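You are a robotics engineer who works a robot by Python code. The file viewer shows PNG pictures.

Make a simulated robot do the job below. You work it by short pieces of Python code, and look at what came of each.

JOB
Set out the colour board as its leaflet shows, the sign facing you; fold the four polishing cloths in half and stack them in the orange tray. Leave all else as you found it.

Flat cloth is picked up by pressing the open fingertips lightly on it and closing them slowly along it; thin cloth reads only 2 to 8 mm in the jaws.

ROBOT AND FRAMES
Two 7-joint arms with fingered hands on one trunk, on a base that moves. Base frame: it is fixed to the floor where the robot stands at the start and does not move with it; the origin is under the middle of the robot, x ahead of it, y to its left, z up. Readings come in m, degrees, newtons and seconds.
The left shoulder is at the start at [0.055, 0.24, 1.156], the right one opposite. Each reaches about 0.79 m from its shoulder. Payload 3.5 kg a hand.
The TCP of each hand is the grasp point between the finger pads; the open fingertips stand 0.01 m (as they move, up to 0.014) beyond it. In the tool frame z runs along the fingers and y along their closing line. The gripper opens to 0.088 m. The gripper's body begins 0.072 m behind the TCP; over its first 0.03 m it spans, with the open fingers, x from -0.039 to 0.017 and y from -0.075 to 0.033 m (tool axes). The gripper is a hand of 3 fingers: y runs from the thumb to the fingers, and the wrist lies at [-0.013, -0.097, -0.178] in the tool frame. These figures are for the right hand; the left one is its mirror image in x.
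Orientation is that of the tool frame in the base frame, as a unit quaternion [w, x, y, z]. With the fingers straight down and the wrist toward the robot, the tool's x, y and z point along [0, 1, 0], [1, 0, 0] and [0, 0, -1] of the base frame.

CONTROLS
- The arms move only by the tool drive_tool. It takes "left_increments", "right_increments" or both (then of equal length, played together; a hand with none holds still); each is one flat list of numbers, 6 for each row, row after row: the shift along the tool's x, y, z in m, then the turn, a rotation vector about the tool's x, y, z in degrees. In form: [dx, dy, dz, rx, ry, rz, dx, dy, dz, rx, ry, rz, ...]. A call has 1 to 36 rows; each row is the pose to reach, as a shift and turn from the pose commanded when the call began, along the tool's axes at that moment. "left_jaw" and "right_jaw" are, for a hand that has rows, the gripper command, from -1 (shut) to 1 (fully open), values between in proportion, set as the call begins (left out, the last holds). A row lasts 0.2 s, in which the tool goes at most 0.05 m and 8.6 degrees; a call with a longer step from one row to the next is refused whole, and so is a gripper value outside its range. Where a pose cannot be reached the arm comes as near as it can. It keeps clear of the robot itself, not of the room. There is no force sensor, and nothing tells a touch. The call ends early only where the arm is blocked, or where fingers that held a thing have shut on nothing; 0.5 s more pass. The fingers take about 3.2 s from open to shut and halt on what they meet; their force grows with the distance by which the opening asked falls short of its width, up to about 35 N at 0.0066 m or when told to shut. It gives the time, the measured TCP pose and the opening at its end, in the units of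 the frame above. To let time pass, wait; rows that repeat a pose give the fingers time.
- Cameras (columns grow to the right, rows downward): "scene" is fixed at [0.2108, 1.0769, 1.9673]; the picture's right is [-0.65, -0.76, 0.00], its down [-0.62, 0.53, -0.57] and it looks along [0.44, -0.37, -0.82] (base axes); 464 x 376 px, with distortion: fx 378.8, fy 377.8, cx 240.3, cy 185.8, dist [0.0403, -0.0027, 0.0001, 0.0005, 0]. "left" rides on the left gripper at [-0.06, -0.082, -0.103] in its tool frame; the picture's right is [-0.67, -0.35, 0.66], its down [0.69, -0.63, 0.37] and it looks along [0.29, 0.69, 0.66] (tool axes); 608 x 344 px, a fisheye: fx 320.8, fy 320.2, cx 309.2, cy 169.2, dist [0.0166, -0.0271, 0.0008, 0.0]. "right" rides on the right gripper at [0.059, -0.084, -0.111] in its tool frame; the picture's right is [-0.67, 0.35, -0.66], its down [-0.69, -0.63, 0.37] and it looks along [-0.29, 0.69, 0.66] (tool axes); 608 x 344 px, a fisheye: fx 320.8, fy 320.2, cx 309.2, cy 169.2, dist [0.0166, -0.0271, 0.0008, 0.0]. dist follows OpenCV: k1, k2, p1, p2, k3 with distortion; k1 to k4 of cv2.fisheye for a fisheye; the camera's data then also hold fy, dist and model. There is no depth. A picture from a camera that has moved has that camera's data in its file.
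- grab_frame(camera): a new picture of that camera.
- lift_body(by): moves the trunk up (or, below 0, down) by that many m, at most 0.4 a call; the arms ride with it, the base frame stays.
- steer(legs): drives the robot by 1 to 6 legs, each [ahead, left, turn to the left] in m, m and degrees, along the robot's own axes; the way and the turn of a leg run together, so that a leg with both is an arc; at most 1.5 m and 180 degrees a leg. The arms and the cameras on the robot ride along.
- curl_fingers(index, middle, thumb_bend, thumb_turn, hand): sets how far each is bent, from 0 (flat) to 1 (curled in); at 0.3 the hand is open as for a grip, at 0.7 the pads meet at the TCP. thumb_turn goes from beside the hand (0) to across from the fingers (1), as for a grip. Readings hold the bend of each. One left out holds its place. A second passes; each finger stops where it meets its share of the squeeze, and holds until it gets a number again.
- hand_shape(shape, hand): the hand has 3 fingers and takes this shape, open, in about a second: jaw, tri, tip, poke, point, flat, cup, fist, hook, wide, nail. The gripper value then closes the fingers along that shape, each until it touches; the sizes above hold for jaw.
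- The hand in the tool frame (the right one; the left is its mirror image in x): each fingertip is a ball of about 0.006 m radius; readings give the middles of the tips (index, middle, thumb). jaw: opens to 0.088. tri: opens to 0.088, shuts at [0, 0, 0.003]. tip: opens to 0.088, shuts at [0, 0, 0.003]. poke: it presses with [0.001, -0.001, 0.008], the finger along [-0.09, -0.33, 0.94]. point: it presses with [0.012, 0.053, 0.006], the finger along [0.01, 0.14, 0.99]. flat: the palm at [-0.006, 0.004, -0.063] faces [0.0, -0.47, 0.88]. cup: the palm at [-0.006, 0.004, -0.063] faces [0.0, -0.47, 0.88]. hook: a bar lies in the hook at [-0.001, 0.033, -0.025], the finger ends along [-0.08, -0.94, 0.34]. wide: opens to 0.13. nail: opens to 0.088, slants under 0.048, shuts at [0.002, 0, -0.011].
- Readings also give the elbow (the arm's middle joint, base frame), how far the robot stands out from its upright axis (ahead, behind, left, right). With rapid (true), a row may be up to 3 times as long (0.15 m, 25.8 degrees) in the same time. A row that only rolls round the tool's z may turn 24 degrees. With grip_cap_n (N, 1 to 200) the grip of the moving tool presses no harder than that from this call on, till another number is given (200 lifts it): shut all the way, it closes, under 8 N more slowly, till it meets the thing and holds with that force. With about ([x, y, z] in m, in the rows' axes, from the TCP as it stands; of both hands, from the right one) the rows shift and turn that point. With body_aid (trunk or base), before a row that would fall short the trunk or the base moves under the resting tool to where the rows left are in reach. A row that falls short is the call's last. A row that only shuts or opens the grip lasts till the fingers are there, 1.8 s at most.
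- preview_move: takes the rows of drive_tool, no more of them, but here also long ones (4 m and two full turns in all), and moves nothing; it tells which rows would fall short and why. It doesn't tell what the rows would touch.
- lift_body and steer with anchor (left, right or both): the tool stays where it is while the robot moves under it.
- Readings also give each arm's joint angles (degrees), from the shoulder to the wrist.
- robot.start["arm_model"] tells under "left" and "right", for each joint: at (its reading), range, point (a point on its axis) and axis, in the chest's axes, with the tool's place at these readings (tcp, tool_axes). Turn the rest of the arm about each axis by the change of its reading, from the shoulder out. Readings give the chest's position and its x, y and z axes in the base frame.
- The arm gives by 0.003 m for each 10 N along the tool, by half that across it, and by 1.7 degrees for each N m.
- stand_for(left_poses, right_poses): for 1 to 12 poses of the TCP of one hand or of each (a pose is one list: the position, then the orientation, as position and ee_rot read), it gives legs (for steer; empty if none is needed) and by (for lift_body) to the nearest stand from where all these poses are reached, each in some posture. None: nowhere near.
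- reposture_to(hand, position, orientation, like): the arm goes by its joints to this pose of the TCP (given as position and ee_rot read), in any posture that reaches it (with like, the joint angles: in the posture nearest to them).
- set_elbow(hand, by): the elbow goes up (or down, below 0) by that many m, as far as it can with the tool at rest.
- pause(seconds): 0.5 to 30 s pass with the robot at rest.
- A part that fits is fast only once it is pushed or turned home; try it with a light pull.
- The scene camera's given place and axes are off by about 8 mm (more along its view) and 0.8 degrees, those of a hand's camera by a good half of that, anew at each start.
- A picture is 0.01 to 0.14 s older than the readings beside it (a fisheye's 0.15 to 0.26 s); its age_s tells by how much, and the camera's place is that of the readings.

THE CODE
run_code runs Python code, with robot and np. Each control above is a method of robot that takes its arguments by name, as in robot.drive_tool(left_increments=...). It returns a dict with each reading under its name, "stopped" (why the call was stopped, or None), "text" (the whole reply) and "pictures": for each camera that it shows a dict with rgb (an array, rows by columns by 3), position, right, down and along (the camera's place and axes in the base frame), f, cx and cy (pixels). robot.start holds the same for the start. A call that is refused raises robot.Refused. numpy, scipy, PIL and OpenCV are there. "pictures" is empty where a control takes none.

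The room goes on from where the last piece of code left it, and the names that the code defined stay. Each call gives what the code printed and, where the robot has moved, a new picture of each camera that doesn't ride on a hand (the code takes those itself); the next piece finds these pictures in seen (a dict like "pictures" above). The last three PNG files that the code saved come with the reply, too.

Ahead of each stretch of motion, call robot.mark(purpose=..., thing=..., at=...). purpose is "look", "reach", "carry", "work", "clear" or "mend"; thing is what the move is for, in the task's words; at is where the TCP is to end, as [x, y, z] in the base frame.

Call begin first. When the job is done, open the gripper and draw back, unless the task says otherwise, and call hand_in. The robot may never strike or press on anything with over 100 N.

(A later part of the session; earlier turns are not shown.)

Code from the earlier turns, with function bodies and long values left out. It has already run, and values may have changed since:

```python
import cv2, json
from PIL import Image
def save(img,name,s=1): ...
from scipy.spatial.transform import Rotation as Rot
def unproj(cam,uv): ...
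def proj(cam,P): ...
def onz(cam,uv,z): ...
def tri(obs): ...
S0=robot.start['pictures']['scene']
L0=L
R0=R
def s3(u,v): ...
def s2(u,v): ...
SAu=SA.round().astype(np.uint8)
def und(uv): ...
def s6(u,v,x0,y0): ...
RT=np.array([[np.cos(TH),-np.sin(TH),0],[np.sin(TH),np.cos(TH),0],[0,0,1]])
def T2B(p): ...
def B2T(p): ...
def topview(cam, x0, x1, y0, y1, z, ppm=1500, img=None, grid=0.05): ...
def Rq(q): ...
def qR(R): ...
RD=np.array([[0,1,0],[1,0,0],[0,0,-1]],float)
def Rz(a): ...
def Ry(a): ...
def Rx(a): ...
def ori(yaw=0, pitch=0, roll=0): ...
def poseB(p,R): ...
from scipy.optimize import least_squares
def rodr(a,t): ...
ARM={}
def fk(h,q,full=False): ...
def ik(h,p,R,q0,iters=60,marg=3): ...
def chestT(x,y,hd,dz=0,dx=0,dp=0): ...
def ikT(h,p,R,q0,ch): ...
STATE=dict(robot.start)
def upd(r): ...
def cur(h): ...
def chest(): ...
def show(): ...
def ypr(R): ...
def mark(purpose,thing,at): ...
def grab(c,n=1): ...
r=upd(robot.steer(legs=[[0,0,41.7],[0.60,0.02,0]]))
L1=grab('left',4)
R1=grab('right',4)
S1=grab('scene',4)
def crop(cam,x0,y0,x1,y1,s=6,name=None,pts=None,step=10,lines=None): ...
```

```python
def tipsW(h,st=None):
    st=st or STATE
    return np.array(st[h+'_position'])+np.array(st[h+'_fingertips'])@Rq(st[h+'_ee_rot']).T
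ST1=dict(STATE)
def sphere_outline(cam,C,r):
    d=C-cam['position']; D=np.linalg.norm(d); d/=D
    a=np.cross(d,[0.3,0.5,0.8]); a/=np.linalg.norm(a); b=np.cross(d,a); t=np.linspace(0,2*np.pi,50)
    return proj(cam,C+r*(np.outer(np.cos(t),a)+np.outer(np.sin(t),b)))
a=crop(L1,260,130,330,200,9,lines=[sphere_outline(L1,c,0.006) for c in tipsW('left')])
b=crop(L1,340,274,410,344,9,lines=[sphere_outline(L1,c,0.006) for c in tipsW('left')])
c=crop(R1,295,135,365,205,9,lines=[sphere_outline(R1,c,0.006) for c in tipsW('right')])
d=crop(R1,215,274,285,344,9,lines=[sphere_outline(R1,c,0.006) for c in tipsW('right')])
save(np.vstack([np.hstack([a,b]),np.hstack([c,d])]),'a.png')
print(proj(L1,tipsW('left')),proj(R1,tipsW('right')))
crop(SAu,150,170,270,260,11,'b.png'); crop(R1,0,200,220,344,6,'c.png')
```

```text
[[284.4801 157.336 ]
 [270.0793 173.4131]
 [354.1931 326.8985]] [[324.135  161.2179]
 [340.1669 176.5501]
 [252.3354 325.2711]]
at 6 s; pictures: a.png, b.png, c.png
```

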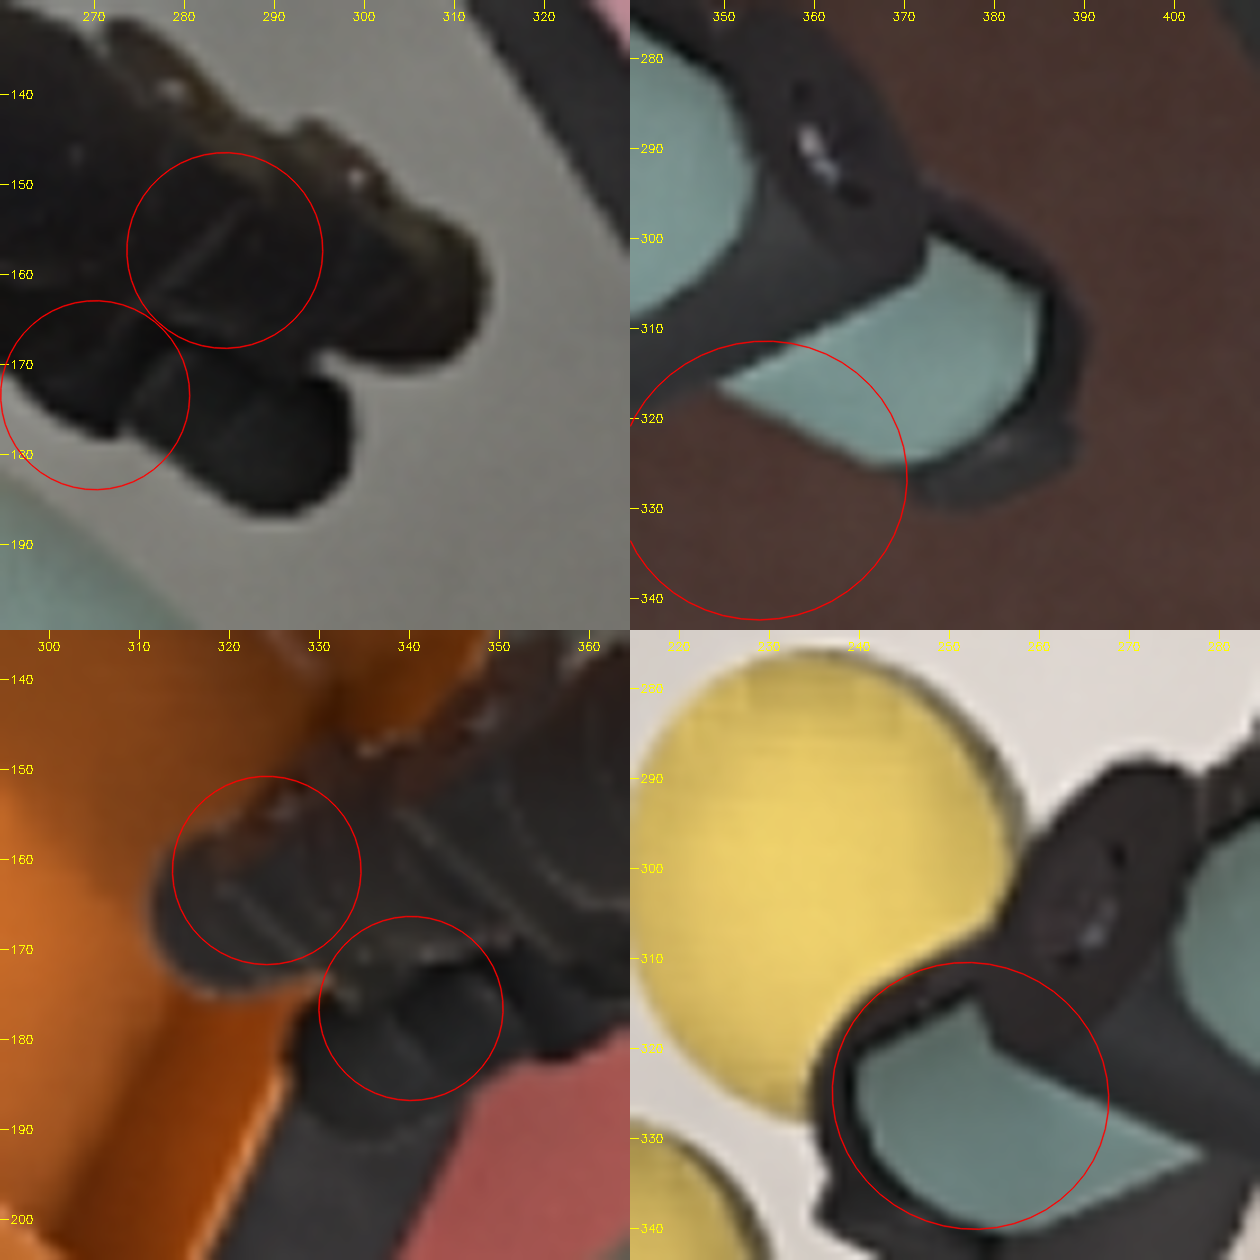

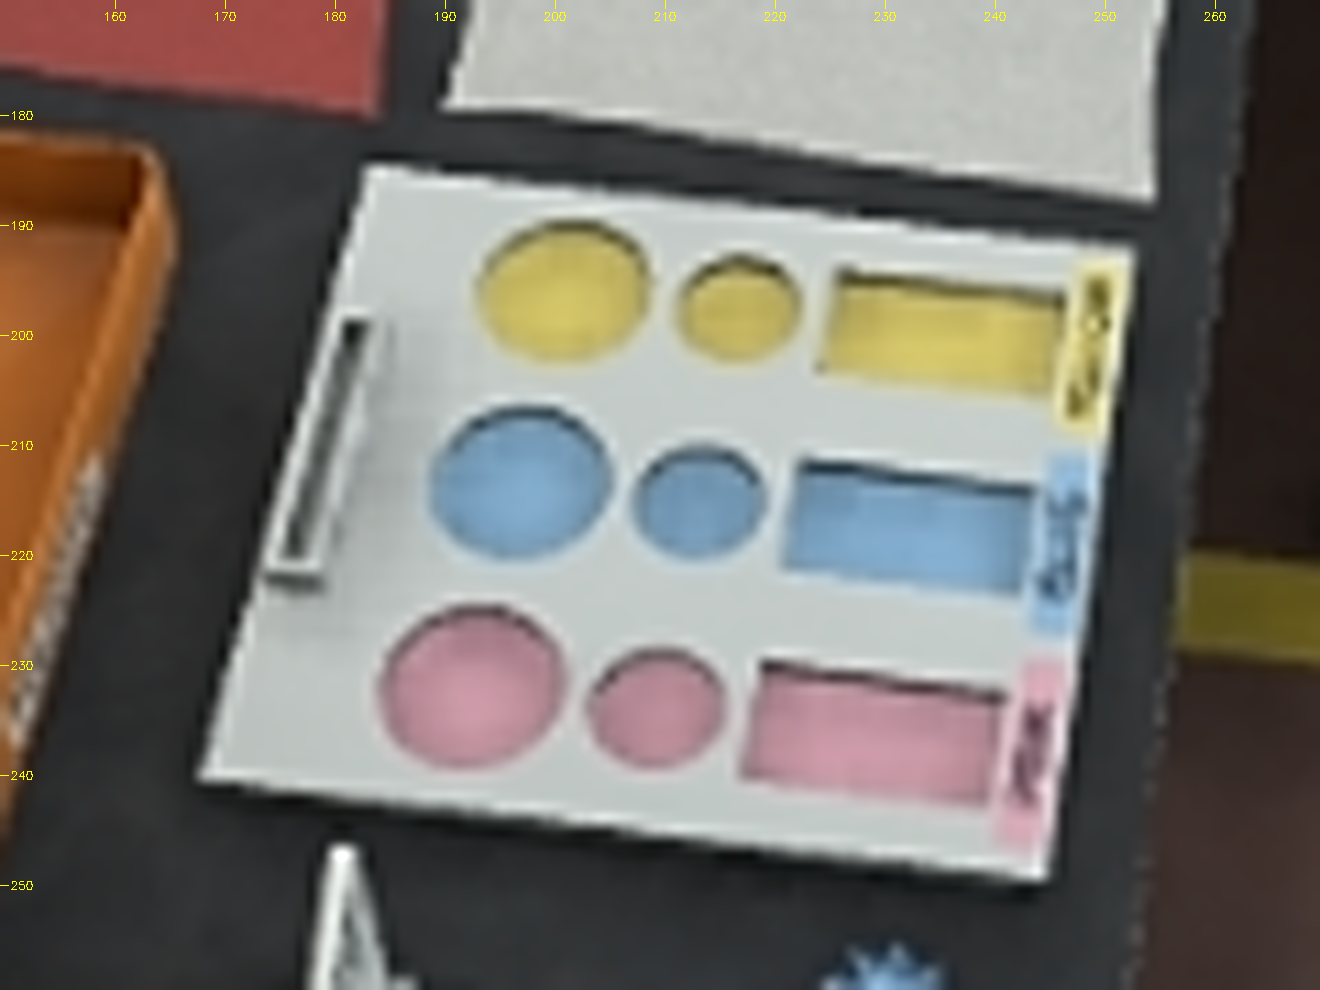

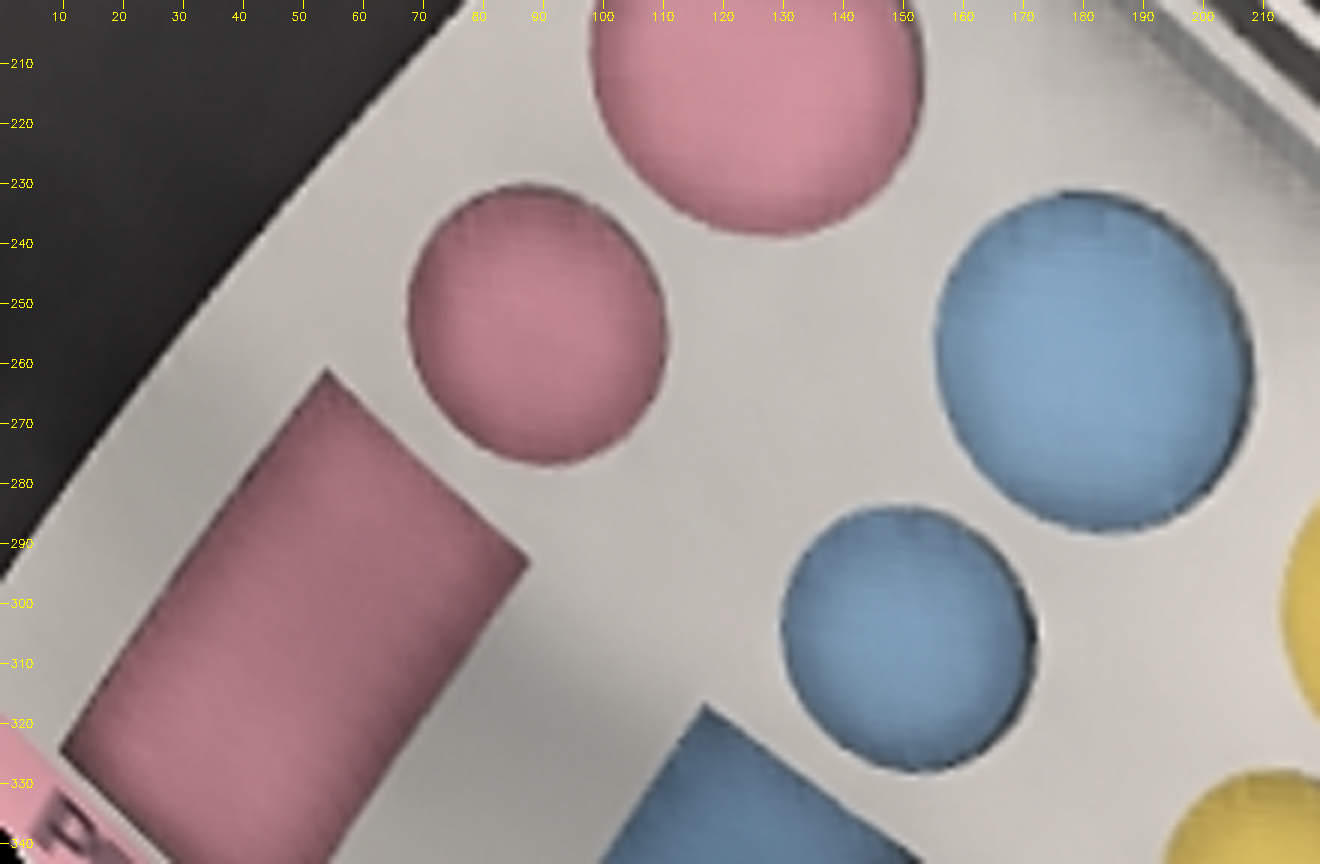

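```python
CAL={'scene':np.zeros(6),'left':np.zeros(6),'right':np.zeros(6)}
def corr(cam,c):
    Rm=np.stack([cam['right'],cam['down'],cam['along']],1); U,_,Vt=np.linalg.svd(Rm); Rm=U@Vt
    o=dict(cam); o['position']=cam['position']+Rm@c[:3]; R2=Rm@Rot.from_rotvec(c[3:]).as_matrix()
    o['right'],o['down'],o['along']=R2.T; return o
VIEWS={'S':('scene',S0),'L0':('left',L0),'R0':('right',R0),'L1':('left',L1),'R1':('right',R1)}
OBS={
'bBL':{'S':(167.6,240.3),'R1':(145,133.5)},'bBR':{'S':(182.8,184.5),'R1':(291.5,268.8)},
'pcBL':{'S':(216.7,240.2),'R1':(54,260.7)},'pcBR':{'S':(218.8,229.4),'R1':(88,293.3)},'pcFL':{'S':(239,242.8),'R1':(9.3,324.5)},
'bcBL':{'S':(220.5,221.3),'R1':(117,316.5)},
'pH':{'S':(192.5,232.0),'R1':(125.7,210.1)},'bH':{'S':(197.0,213.4),'R1':(182,259.8)},'pW':{'S':(209.1,233.9),'R1':(89.1,253.6)},'bW':{'S':(213.1,215.1),'R1':(151,306)},
'sgL':{'S':(176.8,273),'L1':(418.4,65.5),'R1':(20.7,35.7)},'sgR':{'S':(180.5,246),'R1':(76.2,96)},
'stFL':{'S':(190,283),'L1':(480,130.5),'R1':(5.5,112)},'stFR':{'S':(193,260.5),'L1':(524,72.5),'R1':(48,159)},'stBR':{'R1':(83.5,123),'S':(175,259.5)},
'ribL':{'L1':(464,116),'R1':(15.8,95.5)},'ribR':{'L1':(508.5,59),'R1':(59.5,143)},
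'ycb':{'S':(134.3,287),'L1':(364.7,77),'R1':(96,19)},'pcb':{'S':(124.7,307.7),'L1':(327.3,110.5)},
'phc':{'S':(211.8,283),'L1':(520.5,169.7)},'yhc':{'S':(172.5,295.8),'L1':(387.3,134)},'bhc':{'S':(81,277.5),'L1':(297.3,25.7)},
'tBL':{'L1':(273.7,75),'S':(55.3,312.3)},'pwt':{'S':(158,267.3),'R1':(93.7,71)},'ywt':{'S':(118.3,276.5),'L1':(354.5,47),'R1':(138.5,11.5)},
'wFR':{'S':s3(786,421),'L0':s2(562,88)},'wBR':{'S':s3(612,398),'L0':s2(443,138)},'gFL':{'S':s3(788,410),'L0':s2(566,75)},'rFR':{'S':s3(594,401),'L0':s2(432,147)},
'x1':{'S':s3(1020,420),'R0':s2(433,187)},'x2':{'S':s3(1045,422),'R0':s2(441,226)},'x3':{'S':s3(1229,439),'R0':s2(478,604)},
}
TIPS=[('L1',tipsW('left',ST1),[(304.5,161.5),(290,177.5),(373.5,310)]),('R1',tipsW('right',ST1),[(320.5,166),(335.5,181.5),(251,325.5)])]
PLANES=[['bBL','bBR','pcBL','pcBR','pcFL','bcBL','pH','bH','pW','bW'],['wFR','wBR','gFL','rFR','tBL'],['sgL','sgR'],['stFL','stFR','stBR'],['ycb','pcb'],['phc','yhc','bhc'],['pwt','ywt'],['ribL','ribR']]
PTS={}; VC={}
def BA(verbose=True):
    names=list(OBS); vn=[v for v in VIEWS if v!='S']; cams=['scene','left','right']
    X0=[PTS.get(n) if n in PTS else tri([(corr(VIEWS[v][1],CAL[VIEWS[v][0]]),uv) for v,uv in OBS[n].items()])[0] for n in names]
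    x0=np.r_[np.concatenate([CAL[c] for c in cams]),np.zeros(6*len(vn)),np.ravel(X0)]
    byv={v:[(i,OBS[n][v]) for i,n in enumerate(names) if v in OBS[n]] for v in VIEWS}
    def f(x,rep=False):
        cal={c:x[6*i:6*i+6] for i,c in enumerate(cams)}; vc={v:x[18+6*i:24+6*i] for i,v in enumerate(vn)}; vc['S']=np.zeros(6)
        P=x[18+6*len(vn):].reshape(-1,3); r=[]
        for v,(c,cam) in VIEWS.items():
            if not byv[v]: continue
            cc=corr(cam,cal[c]+vc[v]); e=proj(cc,P[[i for i,_ in byv[v]]])-np.array([u for _,u in byv[v]])
            r.append(e.ravel()/(0.4 if v=='S' else 0.6))
            if rep: print(v,'rms',np.sqrt((e**2).mean()).round(2),'worst',names[byv[v][np.abs(e).max(1).argmax()][0]],np.abs(e).max().round(1),'view corr',(vc[v][:3]*1000).round(1),np.degrees(vc[v][3:]).round(2))
        for v,T,uv in TIPS:
            e=proj(corr(VIEWS[v][1],cal[VIEWS[v][0]]),T)-np.array(uv); r.append(e.ravel()/2.5)
            if rep: print('tips',v,e.round(1).tolist())
        r.append(cal['scene'][:3]/0.009); r.append(cal['scene'][3:]/np.radians(0.7))
        for c in cams[1:]: r.append(cal[c][:3]/0.005); r.append(cal[c][3:]/np.radians(0.5))
        for v in vn: r.append(vc[v][:3]/0.0007); r.append(vc[v][3:]/np.radians(0.12))
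        for pl in PLANES:
            z=P[[names.index(n) for n in pl if n in names],2]; r.append((z-z.mean())/0.0006)
        return np.concatenate(r)
    s=least_squares(f,x0,loss='soft_l1',f_scale=1.5,x_scale=0.001)
    x=s.x
    for i,c in enumerate(cams): CAL[c]=x[6*i:6*i+6].copy()
    for i,v in enumerate(vn): VC[v]=x[18+6*i:24+6*i].copy()
    for n,p in zip(names,x[18+6*len(vn):].reshape(-1,3)): PTS[n]=p.copy()
    cov=np.linalg.pinv(s.jac.T@s.jac); sd=np.sqrt(np.diag(cov))
    if verbose:
        f(x,True)
        for i,c in enumerate(cams): print(c,(CAL[c][:3]*1000).round(1),np.degrees(CAL[c][3:]).round(2),'sd',(sd[6*i:6*i+3]*1000).round(1))
        for i,n in enumerate(names): print(n,B2T(PTS[n]),(sd[18+6*len(vn)+3*i:][:3]*1000).round(1))
BA()
def C(cam,name): return corr(cam,CAL[name])
```

```text
S rms 0.18 worst x2 0.5 view corr [0. 0. 0.] [0. 0. 0.]
L0 rms 0.17 worst wFR 0.3 view corr [0.  0.  0.1] [-0.02  0.03  0.01]
R0 rms 0.15 worst x2 0.3 view corr [-0. -0.  0.] [ 0.01 -0.01 -0.01]
L1 rms 0.2 worst ywt 0.5 view corr [ 0.1 -0.  -0.2] [ 0.02 -0.02  0.  ]
R1 rms 0.13 worst ywt 0.3 view corr [-0.  -0.1  0. ] [ 0.01  0.   -0.  ]
tips L1 [[-1.0, 0.1], [-0.1, -1.2], [-0.6, 0.5]]
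tips R1 [[0.5, 0.1], [1.3, -0.5], [-0.9, 0.8]]
scene [-13.3  -0.5 -13. ] [0.59 0.14 0.37] sd [7.1 6.4 4.9]
left [ -9.6  -0.8 -17.3] [ 0.32 -0.19  0.31] sd [1.1 1.3 1.9]
right [ 1.2 -2.1 -3.8] [ 0.19  0.13 -0.13] sd [1.1 1.3 2.1]
bBL [1.2112 0.1071 0.8189] [2.3 1.9 3.1]
bBR [ 1.2096 -0.1294  0.8189] [3.5 1.7 3.2]
pcBL [1.0452 0.0862 0.8189] [1.8 1.2 3.2]
pcBR [1.0444 0.0439 0.8189] [1.9 1.2 3.2]
pcFL [0.9664 0.0863 0.819 ] [1.8 1.3 3.2]
bcBL [1.0446 0.0103 0.8188] [2.  1.3 3.2]
pH [1.1325 0.0648 0.8188] [2.1 1.4 3.2]
bH [ 1.1323 -0.0106  0.8189] [2.4 1.4 3.2]
pW [1.0744 0.065  0.8188] [1.9 1.3 3.2]
bW [ 1.0739 -0.0108  0.8189] [2.2 1.3 3.2]
sgL [1.1367 0.248  0.8946] [1.5 1.7 2.3]
sgR [1.1437 0.1589 0.8945] [1.7 1.5 2.4]
stFL [1.1077 0.2404 0.8038] [1.6 1.7 3. ]
stFR [1.1141 0.1625 0.804 ] [1.8 1.5 3. ]
stBR [1.1724 0.1669 0.8038] [2.  1.8 3. ]
ribL [1.1256 0.2419 0.8148] [1.6 1.8 2.9]
ribR [1.132  0.1635 0.8148] [1.8 1.6 2.9]
ycb [1.2768 0.2781 0.8121] [2.1 2.4 2.8]
pcb [1.2869 0.3446 0.812 ] [2.  2.7 2.8]
phc [1.0295 0.2539 0.8605] [1.3 1.4 2.7]
yhc [1.1398 0.307  0.8605] [1.5 1.9 2.6]
bhc [1.4316 0.2841 0.8604] [2.8 3.1 2.6]
tBL [1.4948 0.3808 0.8017] [2.8 3.6 3. ]
pwt [1.2184 0.2068 0.8178] [2.  2.  2.9]
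ywt [1.335  0.2539 0.8177] [2.3 2.7 2.8]
wFR [ 0.9363 -0.4109  0.8015] [3.7 2.6 3.1]
wBR [ 1.1861 -0.4206  0.8018] [4.4 3.  3.1]
gFL [ 0.9369 -0.4295  0.8018] [3.7 2.7 3.1]
rFR [ 1.2103 -0.4124  0.8018] [4.5 3.  3.1]
x1 [ 0.6152 -0.4495  0.8021] [3.5 2.1 3.8]
x2 [ 0.5819 -0.4524  0.8038] [3.5 2.1 3.9]
x3 [ 0.3357 -0.4485  0.8025] [3.7 4.8 8.8]
at 6 s; pictures: none, as the robot has not moved
```

```python
def rows_to(h,poses,start=None):
    p0,R0_=start or cur(h); out=[]
    for p,R in poses:
        out+=list(R0_.T@(np.array(p)-p0))+list(np.degrees(Rot.from_matrix(R0_.T@R).as_rotvec()))
    return [float(v) for v in out]
for x in np.arange(1.24,1.46,0.03):
    r=robot.preview_move(left_increments=rows_to('left',[((x,0.284,0.845),ori(30))])); print(round(x,2),r['text'][:400].replace('\n',' | '))
    r=robot.stand_for(left_poses=[poseB((x,0.284,0.845),ori(30))]); print('    ',r['legs'],r['by'])
```

```text
1.24 every row is in reach | left fingertips at the last pose, as now bent (base frame): [[0.756, 1.08, 0.846], [0.743, 1.086, 0.845], [0.72, 0.988, 0.846]]
     [] -0.1
1.27 every row is in reach | left fingertips at the last pose, as now bent (base frame): [[0.779, 1.1, 0.846], [0.766, 1.106, 0.845], [0.743, 1.008, 0.847]]
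     [] -0.2
1.3 every row is in reach | left fingertips at the last pose, as now bent (base frame): [[0.801, 1.12, 0.846], [0.788, 1.126, 0.845], [0.765, 1.028, 0.847]]
     [[0.075, 0.0, 0.0]] -0.1
1.33 left hand would fall short: row 1 (row 1: the arm is stretched; short by 0.004 m and 0.0 degrees; the last pose is in reach with the trunk moved by -0.1 m; with body_aid the robot looks for a place from which the rows are in reach) | left fingertips at the last pose, as now bent (base frame): [[0.823, 1.14, 0.846], [0.81, 1.146, 0.845], [0.788, 1.048, 0.847]]
     [[0.15, 0.0, 0.0]] 0.0
1.36 left hand would fall short: row 1 (row 1: the arm is stretched; short by 0.033 m and 3.0 degrees; the last pose is in reach with the trunk moved by -0.15 m; with body_aid the robot looks for a place from which the rows are in reach) | left fingertips at the last pose, as now bent (base frame): [[0.846, 1.16, 0.846], [0.833, 1.166, 0.845], [0.81, 1.068, 0.847]]
     [[0.075, 0.0, 0.0]] -0.2
1.39 left hand would fall short: row 1 (row 1: the arm is stretched; short by 0.063 m and 5.0 degrees; the last pose is in reach with the trunk moved by -0.2 m; with body_aid the robot looks for a place from which the rows are in reach) | left fingertips at the last pose, as now bent (base frame): [[0.868, 1.18, 0.846], [0.855, 1.185, 0.845], [0.832, 1.088, 0.847]]
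     [[0.15, 0.0, 0.0]] -0.1
1.42 left hand would fall short: row 1 (row 1: the arm is stretched; short by 0.09 m and 6.0 degrees; the last pose is in reach with the trunk moved by -0.2 m; with body_aid the robot looks for a place from which the rows are in reach) | left fingertips at the last pose, as now bent (base frame): [[0.891, 1.2, 0.846], [0.878, 1.205, 0.845], [0.855, 1.108, 0.847]]
     [[0.15, 0.0, 0.0]] -0.2
1.45 left hand would fall short: row 1 (row 1: the arm is stretched; short by 0.12 m and 9.0 degrees; no clear posture reaches the last pose from here; it does with the base 0.1 m ahead and 0.0 to the left and the trunk moved by -0.15; with body_aid the robot looks for a place from which the rows are in reach) | left fingertips at the last pose, as now bent (base frame): [[0.913, 1.22, 0.846], [0.9, 1.22
     [[0.225, 0.0, 0.0]] -0.1
at 6 s; pictures: scene
```

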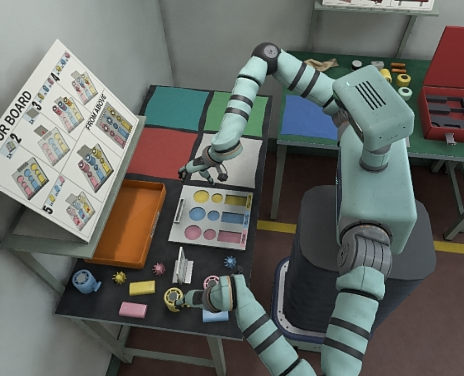

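```python
def follow(h,q,poses,ch,n=8):
    out=[]; p0,R0_=fk(h,q); p0=ch[1]@p0+ch[0]; R0_=ch[1]@R0_
    for p,yaw,pit in poses:
        y0=ypr(R0_) if not out else last
        worst=0
        for s in np.linspace(0,1,n+1)[1:]:
            q,e=ikT(h,p0+(np.array(p)-p0)*s,ori(y0[0]+(yaw-y0[0])*s,y0[1]+(pit-y0[1])*s),q,ch); worst=max(worst,e)
        p0=np.array(p); last=(yaw,pit); el=ch[1]@fk(h,q,True)[2][3]+ch[0]
        out.append(1); print(np.array(p),yaw,q.round(0),'err %.4f'%worst,'elbow',el.round(2))
    return q
seq=[((1.14,0.2035,0.88),4.5,0),((1.197,-0.011,0.89),0,0),((1.432,0.284,0.845),20,0),((1.132,-0.011,0.86),-160,0),((1.14,0.307,0.845),-160,0),((1.132,-0.086,0.86),20,0),((1.03,0.254,0.845),20,0),((1.132,0.065,0.86),-160,0),
((0.985,0.153,0.81),-90,0),((1.074,-0.011,0.82),-90,0),((1.335,0.254,0.81),-45,0),((1.005,0.325,0.81),-80,0),((1.005,-0.011,0.82),-90,0),((1.005,-0.086,0.82),-90,0)]
for ch in [chestT(0.68,0.04,0,-0.12,0.035,5)]:
    follow('left',np.array(STATE['left_joint angles']),seq,ch,12)
def camAt(h,p,R):
    cam=C(L1 if h=='left' else R1,h); p1=np.array(ST1[h+'_position']); Rr=Rq(ST1[h+'_ee_rot']); M=RT@R@Rr.T
    o=dict(cam); o['position']=T2B(p)+M@(cam['position']-p1)
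    for k in('right','down','along'): o[k]=M@cam[k]
    return o
P=T2B([[1.197,-0.011,0.83],[1.132,-0.086,0.82],[1.132,0.065,0.82],[1.005,-0.086,0.82],[1.005,0.065,0.82],[1.14,0.3,0.86]])
for p,y in [((1.12,-0.30,0.95),60),((1.15,-0.30,0.98),70),((1.15,-0.28,1.0),80),((1.12,-0.28,1.0),60)]:
    print(p,y,proj(camAt('right',p,ori(y)),P).round(0).tolist())
```

```text
[1.14   0.2035 0.88  ] 4.5 [  67.   61.  -43.  137.   97. -129.  128.] err 0.0000 elbow [1.   0.48 0.98]
[ 1.197 -0.011  0.89 ] 0 [  88.   22.  -56.  101.   91. -133.  130.] err 0.0000 elbow [1.08 0.28 0.99]
[1.432 0.284 0.845] 20 [ 82.  37. -43.  53.  64. -88.  73.] err 0.0001 elbow [1.07 0.36 0.99]
[ 1.132 -0.011  0.86 ] -160 [  88.   17.  -52.   70.  155. -132.  -38.] err 0.0001 elbow [1.08 0.25 0.98]
[1.14  0.307 0.845] -160 [  89.   74.  -79.   96.  161. -114.  -81.] err 0.0231 elbow [0.99 0.5  1.08]
[ 1.132 -0.086  0.86 ] 20 [ 116.   10.  -86.   90.  110. -118.  164.] err 0.0082 elbow [1.07 0.17 1.1 ]
[1.03  0.254 0.845] 20 [ 149.   34. -144.  141.   86.  -63.  169.] err 0.0720 elbow [1.   0.27 1.27]
[1.132 0.065 0.86 ] -160 [  91.   35.  -66.   82.  161. -118.  -52.] err 0.0904 elbow [1.08 0.33 1.02]
[0.985 0.153 0.81 ] -90 [  26.   18.   -7.  141.  140. -161.   46.] err 0.0130 elbow [0.87 0.36 0.76]
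[ 1.074 -0.011  0.82 ] -90 [  42.  -12.  -16.  114.  106. -161.   36.] err 0.0068 elbow [0.92 0.19 0.79]
[1.335 0.254 0.81 ] -45 [  62.    8.   27.   76.   63. -124.   -4.] err 0.0001 elbow [1.02 0.28 0.86]
[1.005 0.325 0.81 ] -80 [  11.   34.   25.  135.  151. -153.   23.] err 0.0001 elbow [0.8  0.46 0.79]
[ 1.005 -0.011  0.82 ] -90 [  36.   -7.  -28.  127.  109. -161.   49.] err 0.0076 elbow [0.9  0.21 0.77]
[ 1.005 -0.086  0.82 ] -90 [  36.  -20.  -32.  115.   86. -150.   34.] err 0.0002 elbow [0.88 0.14 0.78]
(1.12, -0.3, 0.95) 60 [[283.0, 51.0], [230.0, 74.0], [244.0, 2.0], [127.0, 28.0], [168.0, -37.0], [274.0, -69.0]]
(1.15, -0.3, 0.98) 70 [[280.0, 76.0], [223.0, 91.0], [251.0, 26.0], [134.0, 37.0], [184.0, -18.0], [293.0, -38.0]]
(1.15, -0.28, 1.0) 80 [[294.0, 115.0], [234.0, 124.0], [272.0, 63.0], [154.0, 61.0], [211.0, 12.0], [322.0, 2.0]]
(1.12, -0.28, 1.0) 60 [[261.0, 81.0], [208.0, 110.0], [225.0, 32.0], [110.0, 71.0], [149.0, -4.0], [257.0, -48.0]]
at 6 s; pictures: none, as the robot has not moved
```

```python
ch=chest()
seq=[((1.14,0.2035,0.88),4.5,0),((1.197,-0.011,0.89),0,0),((1.14,0.307,0.845),-165,0),((1.132,-0.086,0.86),15,0),((1.03,0.254,0.845),-165,0),((1.132,0.065,0.86),15,0)]
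follow('left',np.array(STATE['left_joint angles']),seq,ch,12); print()
seq=[((1.14,0.2035,0.88),4.5,0),((1.197,-0.011,0.89),0,0),((1.03,0.254,0.845),15,0),((1.132,0.065,0.86),-165,0),((1.14,0.307,0.845),-165,0),((1.132,-0.086,0.86),15,0),
((0.985,0.153,0.81),-45,0),((1.074,-0.011,0.82),-90,0),((1.335,0.254,0.81),-45,0),((1.005,0.325,0.81),-80,0),((1.005,-0.011,0.82),-90,0),((1.005,-0.086,0.82),-90,0)]
follow('left',np.array(STATE['left_joint angles']),seq,ch,12)
def ypath(a,b,n): 
    return [(np.array(a[0])+(np.array(b[0])-a[0])*s,ori(a[1]+(b[1]-a[1])*s)) for s in np.linspace(0,1,n+1)[1:]]
for seq in [[((1.14,0.2035,0.88),4.5),((1.197,-0.011,0.89),0),((1.03,0.254,0.845),15),((1.132,0.065,0.86),-165),((1.14,0.307,0.845),-165),((1.132,-0.086,0.86),15)]]:
    ps=[]; a=(cur('left')[0],0)
    for b in seq: ps+=ypath(a,b,4); a=b
    print(robot.preview_move(left_increments=rows_to('left',ps))['text'])
```

```text
[1.14   0.2035 0.88  ] 4.5 [  47.   43.  -38.  105.   60. -101.   87.] err 0.0000 elbow [0.86 0.42 1.  ]
[ 1.197 -0.011  0.89 ] 0 [ 70.  12. -48.  69.  52. -97.  87.] err 0.0000 elbow [0.93 0.23 1.03]
[1.14  0.307 0.845] -165 [  78.   26.  -51.   11.  138. -149. -104.] err 0.0048 elbow [0.95 0.29 1.1 ]
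[ 1.132 -0.086  0.86 ] 15 [ 95. -20. -90.   5.  95. -81.  91.] err 0.1025 elbow [0.88 0.05 1.11]
[1.03  0.254 0.845] -165 [  79.  -20. -109.    5.  161. -151.  -70.] err 0.2610 elbow [0.86 0.07 1.03]
[1.132 0.065 0.86 ] 15 [  92.  -20. -144.    5.  137.  -92.  100.] err 0.2742 elbow [0.88 0.07 1.07]

[1.14   0.2035 0.88  ] 4.5 [  47.   43.  -38.  105.   60. -101.   87.] err 0.0000 elbow [0.86 0.42 1.  ]
[ 1.197 -0.011  0.89 ] 0 [ 70.  12. -48.  69.  52. -97.  87.] err 0.0000 elbow [0.93 0.23 1.03]
[1.03  0.254 0.845] 15 [  27.   52.  -35.  127.   55. -110.  106.] err 0.0000 elbow [0.77 0.47 0.98]
[1.132 0.065 0.86 ] -165 [  87.    1.  -17.    5.  103. -138.  -93.] err 0.0146 elbow [0.95 0.16 1.12]
[1.14  0.307 0.845] -165 [  77.   24.  -24.   11.  117. -155. -101.] err 0.0094 elbow [0.95 0.29 1.1 ]
[ 1.132 -0.086  0.86 ] 15 [ 95. -20. -90.   5.  95. -81.  91.] err 0.1025 elbow [0.88 0.05 1.11]
[0.985 0.153 0.81 ] -45 [  82.  -20. -144.    5.  155.  -89.   27.] err 0.2560 elbow [0.87 0.08 1.03]
[ 1.074 -0.011  0.82 ] -90 [  90.  -20. -122.    5.  161.  -78.  -32.] err 0.2470 elbow [0.88 0.06 1.07]
[1.335 0.254 0.81 ] -45 [ 78.  32. -94.  24. 155. -44. -49.] err 0.3667 elbow [0.95 0.32 1.09]
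[1.005 0.325 0.81 ] -80 [ 66.  83. -93. 101. 146. -40. -73.] err 0.0280 elbow [0.8  0.52 1.17]
[ 1.005 -0.011  0.82 ] -90 [  98.   33. -114.   98.  113.  -16.  -20.] err 0.0001 elbow [0.96 0.3  1.18]
[ 1.005 -0.086  0.82 ] -90 [ 100.   21. -112.   87.  115.  -17.  -15.] err 0.0001 elbow [0.96 0.23 1.17]
left hand would fall short: row 8, 9, 16, 17, 20, 24 (row 8: the arm would meet the other arm; short by 0.053 m and 2.0 degrees; another posture of the arm reaches the last pose; with body_aid the robot looks for a place from which the rows are in reach)
left fingertips at the last pose, as now bent (base frame): [[0.933, 0.726, 0.86], [0.922, 0.734, 0.859], [0.875, 0.646, 0.861]]
at 6 s; pictures: scene
```

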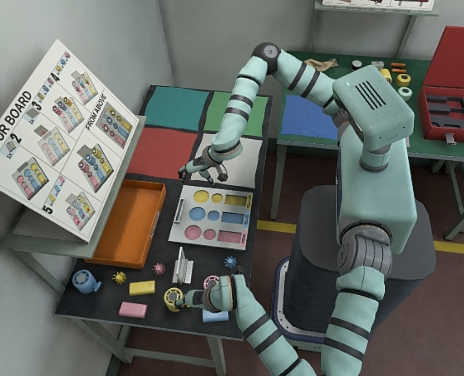

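```python
def ik2(h,p,R,q0,iters=80,marg=4):
    m=ARM[h]; q=np.array(q0,float); lo=m['rng'][:,0]+marg; hi=m['rng'][:,1]-marg; lo[3]=20; mid=(lo+hi)/2; half=(hi-lo)/2
    for it in range(iters):
        pc,Rc,pts,axs=fk(h,q,True)
        e=np.r_[p-pc,0.2*Rot.from_matrix(R@Rc.T).as_rotvec()]
        J=np.vstack([np.cross(axs,pc-pts).T,0.2*axs.T])
        Jp=J.T@np.linalg.inv(J@J.T+1e-4*np.eye(6)); dq=Jp@e
        u=(q-mid)/half; g=-(u**5)*0.25*(it<iters-8)
        n=np.linalg.svd(J)[2][-1]; dn=n*(n@g)
        if np.linalg.norm(e)<3e-4 and np.abs(dn).max()<0.003: break
        dq=np.degrees(dq+dn); s=min(1,12/max(abs(dq).max(),1e-9)); q=np.clip(q+s*dq,lo,hi)
    return q,np.linalg.norm(e)
def ikT(h,p,R,q0,ch): return ik2(h,ch[1].T@(np.array(p)-ch[0]),ch[1].T@R,q0,40)
def yawrange(h,p,ch,c=-60,q0=(60,40,-50,100,80,-80,30),pit=0):
    q1,e=ikT(h,p,ori(c,pit),q0,ch); q1,e=ikT(h,p,ori(c,pit),q1,ch)
    if e>0.002: return None
    out=[]
    for sg in(1,-1):
        q=q1; y=c
        while abs(y-c)<150:
            q,e=ikT(h,p,ori(y+sg*10,pit),q,ch)
            if e>0.002: break
            y+=sg*10
        out.append(y)
    return out
pts={'pinkH':(1.03,0.254,0.85),'yelH':(1.14,0.307,0.85),'Ppink':(1.132,0.065,0.87),'Pblue':(1.132,-0.011,0.87),'Pyel':(1.132,-0.086,0.87),'bW':(0.985,0.153,0.81),'bC':(1.005,0.325,0.81),'Cb':(1.005,-0.011,0.82)}
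for ch,n in[(chestT(0.65,0.0,0),'.65,0'),(chestT(0.69,0.0,0),'.69,0'),(chestT(0.69,-0.05,0),'.69,-.05'),(chestT(0.66,0.0,0,-0.1,0.025,4),'.66,0,-.1')]:
    print(n,{k:yawrange('left',p,ch) for k,p in pts.items()})
```

```text
.65,0 {'pinkH': [70, -210], 'yelH': [90, -210], 'Ppink': [40, -190], 'Pblue': [30, -190], 'Pyel': [30, -140], 'bW': [60, -210], 'bC': [90, -210], 'Cb': [30, -210]}
.69,0 {'pinkH': [-30, -210], 'yelH': [90, -210], 'Ppink': [40, -210], 'Pblue': [30, -200], 'Pyel': [20, -170], 'bW': [-60, -210], 'bC': [10, -210], 'Cb': [30, -210]}
.69,-.05 {'pinkH': [-10, -210], 'yelH': [90, -210], 'Ppink': [30, -210], 'Pblue': [30, -210], 'Pyel': [20, -200], 'bW': [-50, -210], 'bC': [90, -210], 'Cb': [40, -210]}
.66,0,-.1 {'pinkH': [-50, -150], 'yelH': [60, -120], 'Ppink': [40, -150], 'Pblue': [60, -160], 'Pyel': [50, -160], 'bW': None, 'bC': [-40, -210], 'Cb': [-10, -200]}
at 6 s; pictures: none, as the robot has not moved
```

```python
CMD={}
def sync(h=None):
    for k in([h] if h else('left','right')): CMD[k]=cur(k)
YAW={'left':0.,'right':0.}
def w6(h):
    p,R=CMD[h]; e=Rot.from_matrix(R@RD.T).as_euler('ZYX',degrees=True); y=e[0]+360*round((YAW[h]-e[0])/360)
    return np.r_[p,y,-e[1],e[2]]
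def seg_times(start,wps,v):
    P=[start]; D=[]
    for w in wps:
        w=list(w); sp=v
        if isinstance(w[-1],dict): sp=w.pop()['v']
        n=np.array(w+list(P[-1][len(w):]),float)
        ang=np.degrees(Rot.from_matrix(ori(*n[3:])@ori(*P[-1][3:]).T).magnitude()); ang=max(ang,np.linalg.norm(n[3:]-P[-1][3:]))
        D.append(max(np.linalg.norm(n[:3]-P[-1][:3])/sp,ang/8.0,1e-3)); P.append(n)
    return np.array(P),np.array(D)
def plan(left=None,right=None,v=0.04,smooth=True,hold=0):
    S={h:seg_times(w6(h),w,v) for h,w in(('left',left),('right',right)) if w}
    if len(S)==2 and len(left)==len(right):
        D=np.maximum(S['left'][1],S['right'][1]); S={h:(S[h][0],D) for h in S}
    N=int(np.ceil(max(s[1].sum() for s in S.values())-1e-6)); N=max(N,1); out={}
    for h,(P,D) in S.items():
        t=np.r_[0,np.cumsum(D)]; t=t/t[-1]; tt=np.arange(N+1)/N
        W=np.stack([np.interp(tt,t,P[:,k]) for k in range(6)],1)
        if smooth and N>2:
            W=np.vstack([W[:1],W,W[-1:],W[-1:]]); W=0.2*W[:-2]+0.6*W[1:-1]+0.2*W[2:]
        W=W[1:]
        if hold: W=np.vstack([W]+[W[-1:]]*hold)
        out[h]=W
    return out
def prev(left=None,right=None,**k):
    W=plan(left,right,**k); n=len(next(iter(W.values()))); idx=np.unique(np.linspace(0,n-1,min(n,36)).round().astype(int))
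    r=robot.preview_move(**{h+'_increments':rows_to(h,[(w[:3],ori(*w[3:])) for w in W[h][idx]],CMD[h]) for h in W}); print(n,'rows:',r['text'].split('fingertips')[0]); return r
def go(left=None,right=None,lj=None,rj=None,cap=None,quiet=False,**k):
    W=plan(left,right,**k); n=len(next(iter(W.values())))
    for i in range(0,n,36):
        a={}
        for h in W:
            a[h+'_increments']=rows_to(h,[(w[:3],ori(*w[3:])) for w in W[h][i:i+36]],CMD[h])
            j=lj if h=='left' else rj
            if j is not None and i==0: a[h+'_jaw']=float(j)
        if cap is not None and i==0: a['grip_cap_n']=cap
        r=upd(robot.drive_tool(**a))
        for h in W:
            w=W[h][i:i+36][-1]; CMD[h]=(w[:3].copy(),ori(*w[3:])); YAW[h]=w[3]
        if r.get('stopped'): print(r['text']); break
    if not quiet:
        for h in W:
            p,R=cur(h); print(h,'at',p,ypr(R),'err mm',((p-CMD[h][0])*1000).round(1),'w',STATE[h+'_gripper_width'],'q',np.round(STATE[h+'_joint angles']),'elb',B2T(STATE[h+'_elbow']).round(2),'t',STATE['time'])
    return r
def J(w): return float(np.clip(-1+2*w/0.088,-1,1))
def V(v): return {'v':v}
mark('reach','the sign',[1.14,0.2035,0.93])
upd(robot.steer(legs=[[0.072,-0.02,0]])); show(); sync()
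prev(left=[(1.135,0.2035,0.935,4.5,0,0)],right=[(1.14,-0.30,1.0,75,0,0)])
L2=grab('left',4); R2=grab('right',4); ST2=dict(STATE)
save(L2['rgb'],'l.png',2); save(R2['rgb'],'r.png',2)
```

```text
t 7.5 base T [ 0.6654 -0.005 ] -0.3 chest [ 0.6769 -0.0004  1.1595] pitch 7.5 [-0.236, 0.218] [0.58, 0.26, 0.6, 0.36]
left [1.1142 0.3337 0.9558] ypr [-0.4 -0.1 -0. ] w 0.0877 elbow [0.792  0.5252 1.093 ] [19.5, 77.3, -8.8, 127.2, 80.9, -86.7, 71.5]
right [ 1.1847 -0.0308  1.0178] ypr [-0.4 -0.2 -0.1] w 0.0877 elbow [ 1.0026 -0.3013  1.297 ] [116.9, 43.4, -99.6, 105.8, -132.0, 77.8, -106.9]
11 rows: right hand would fall short: row 6, 7, 8, 9, 10, 11 (row 6: joint 7 at its end (1 is at the shoulder); short by 0.008 m and 2.0 degrees; another posture of the arm reaches the last pose; with body_aid the robot looks for a place from which the rows are in reach)
left
at 8 s; pictures: scene, l.png, r.png
```

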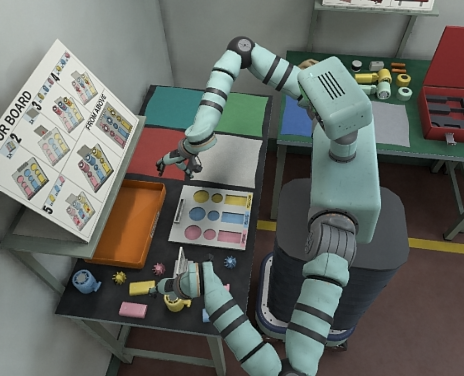

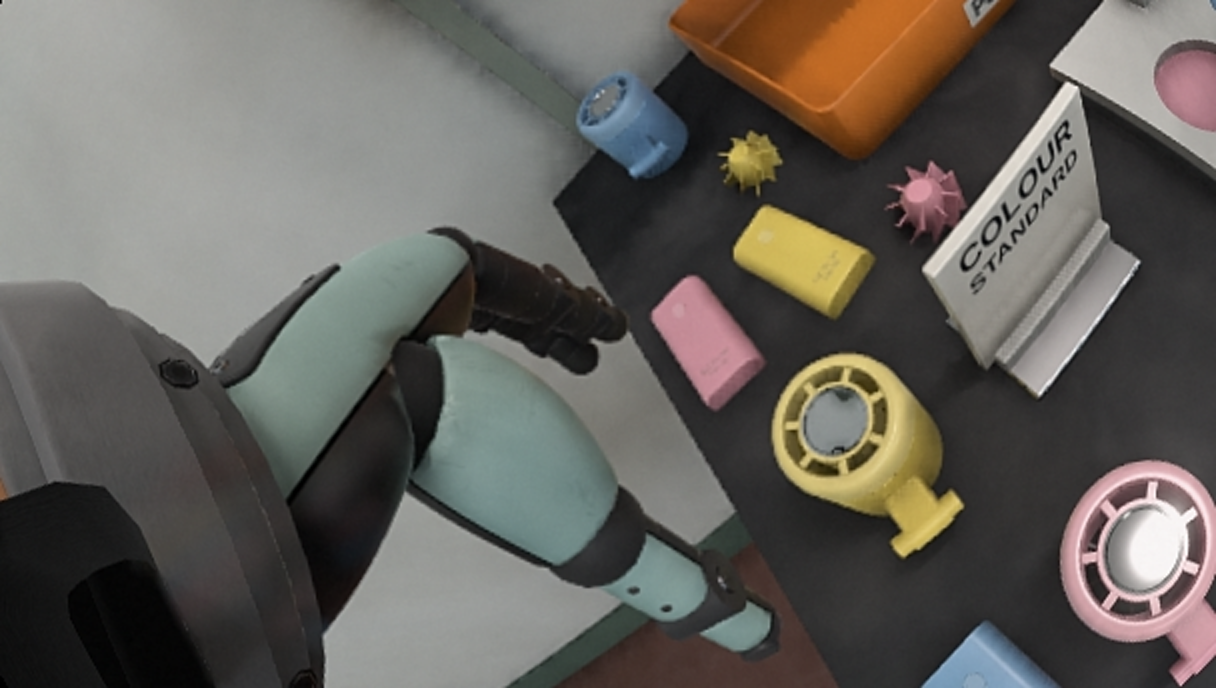

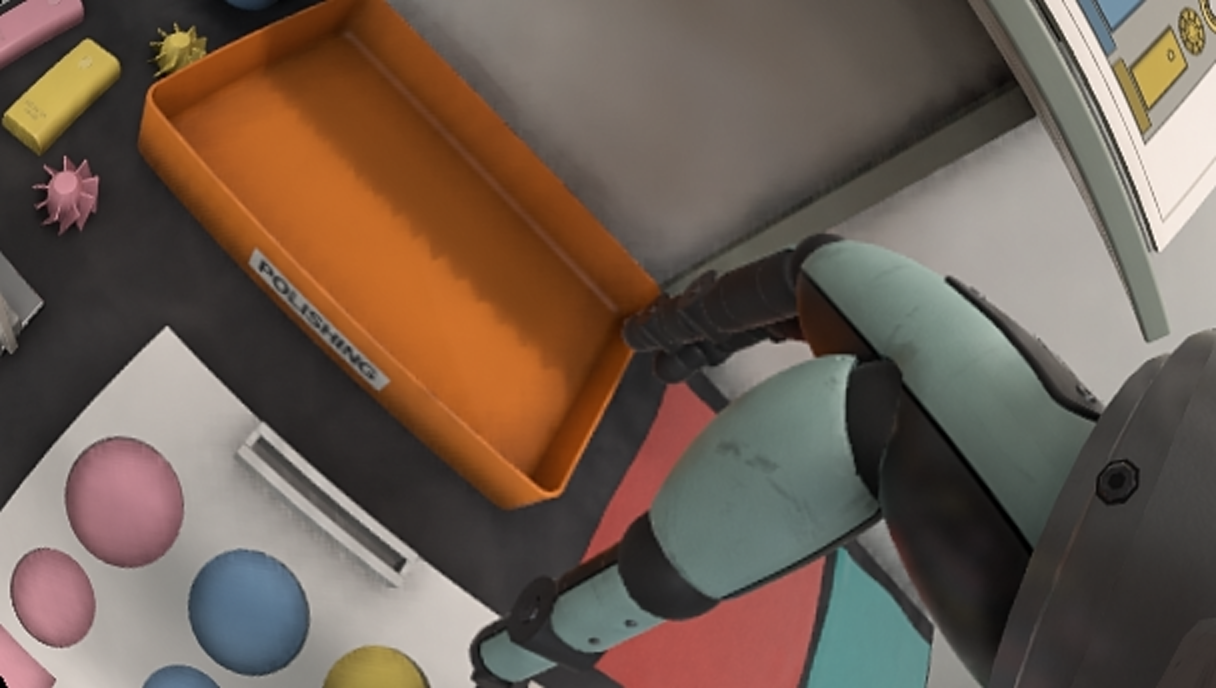

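```python
ch=chest(); q0=np.array(STATE['right_joint angles'])
for tgt,yw in[((1.14,-0.30,1.0),75),((1.12,-0.30,0.98),70)]:
    q1,e=ikT('right',tgt,ori(yw),(60,50,-40,100,-80,80,-10),ch); print(q1.round(),e)
    for s in np.linspace(0,1,7):
        p,Rr,pts,axs=fk('right',q0+(q1-q0)*s,True); print((ch[1]@p+ch[0]).round(3),ypr(ch[1]@Rr),(ch[1]@pts[3]+ch[0]).round(2))
def pr(cam,name,ns): return proj(C(cam,name),[PTS[n] for n in ns])
nsL=['bBL','sgL','sgR','stFL','stFR','ribL','ribR','ycb','pcb','phc','yhc','bhc','tBL','pwt','ywt']; print(dict(zip(nsL,pr(L2,'left',nsL).round(1).tolist())))
nsR=['bBL','pH','bH','pW','stBR','ycb','pwt','ywt','pcBR']; print(dict(zip(nsR,pr(R2,'right',nsR).round(1).tolist())))
crop(L2,430,20,608,210,7,'a.png',pts=pr(L2,'left',nsL)); crop(L2,270,20,480,250,5,'b.png',pts=pr(L2,'left',nsL)); crop(R2,0,130,230,344,6,'c.png',pts=pr(R2,'right',nsR))
```

```text
[ 61.  84. -49.  98. -81.  77. 106.] 2.0215589967380462e-06
[ 1.182 -0.032  1.021] [-0.4  0.   0. ] [ 1.  -0.3  1.3]
[ 1.189 -0.042  1.017] [-37.1 -20.4  23.8] [ 1.   -0.35  1.26]
[ 1.206 -0.079  1.016] [-80.5 -46.9  23.9] [ 0.99 -0.39  1.23]
[ 1.216 -0.139  1.008] [-153.5  -55.7  -12.5] [ 0.97 -0.43  1.2 ]
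[ 1.205 -0.205  0.996] [149.1 -35.9 -31.7] [ 0.94 -0.46  1.18]
[ 1.175 -0.261  0.99 ] [111.5 -12.8 -22.5] [ 0.9  -0.49  1.17]
[ 1.14 -0.3   1.  ] [75.  0.  0.] [ 0.86 -0.51  1.17]
[ 53.  87. -45. 105. -82.  69. 115.] 1.8167415616872008e-06
[ 1.182 -0.032  1.021] [-0.4  0.   0. ] [ 1.  -0.3  1.3]
[ 1.184 -0.04   1.012] [-36.6 -21.8  24.8] [ 1.   -0.35  1.26]
[ 1.198 -0.077  1.008] [-81.  -49.7  23.9] [ 0.99 -0.4   1.22]
[ 1.205 -0.138  0.996] [-159.6  -57.   -17.9] [ 0.96 -0.44  1.19]
[ 1.191 -0.206  0.981] [144.4 -34.7 -34.9] [ 0.92 -0.47  1.17]
[ 1.158 -0.263  0.972] [107.2 -11.4 -23.5] [ 0.88 -0.5   1.17]
[ 1.12 -0.3   0.98] [70.  0.  0.] [ 0.84 -0.52  1.17]
{'bBL': [521.5, 32.2], 'sgL': [461.1, 134.4], 'sgR': [532.9, 41.2], 'stFL': [517.2, 196.8], 'stFR': [567.7, 128.5], 'ribL': [500.5, 180.1], 'ribR': [552.0, 111.8], 'ycb': [382.8, 117.7], 'pcb': [339.1, 153.9], 'phc': [568.2, 269.3], 'yhc': [416.1, 207.3], 'bhc': [303.5, 50.3], 'tBL': [276.6, 100.7], 'pwt': [458.4, 94.4], 'ywt': [369.3, 78.1]}
{'bBL': [85.3, 161.2], 'pH': [63.2, 249.1], 'bH': [124.9, 303.7], 'pW': [27.9, 295.9], 'stBR': [24.2, 150.4], 'ycb': [44.4, 32.0], 'pwt': [35.1, 92.1], 'ywt': [89.6, 21.1], 'pcBR': [29.6, 336.9]}
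at 8 s; pictures: a.png, b.png, c.png
```

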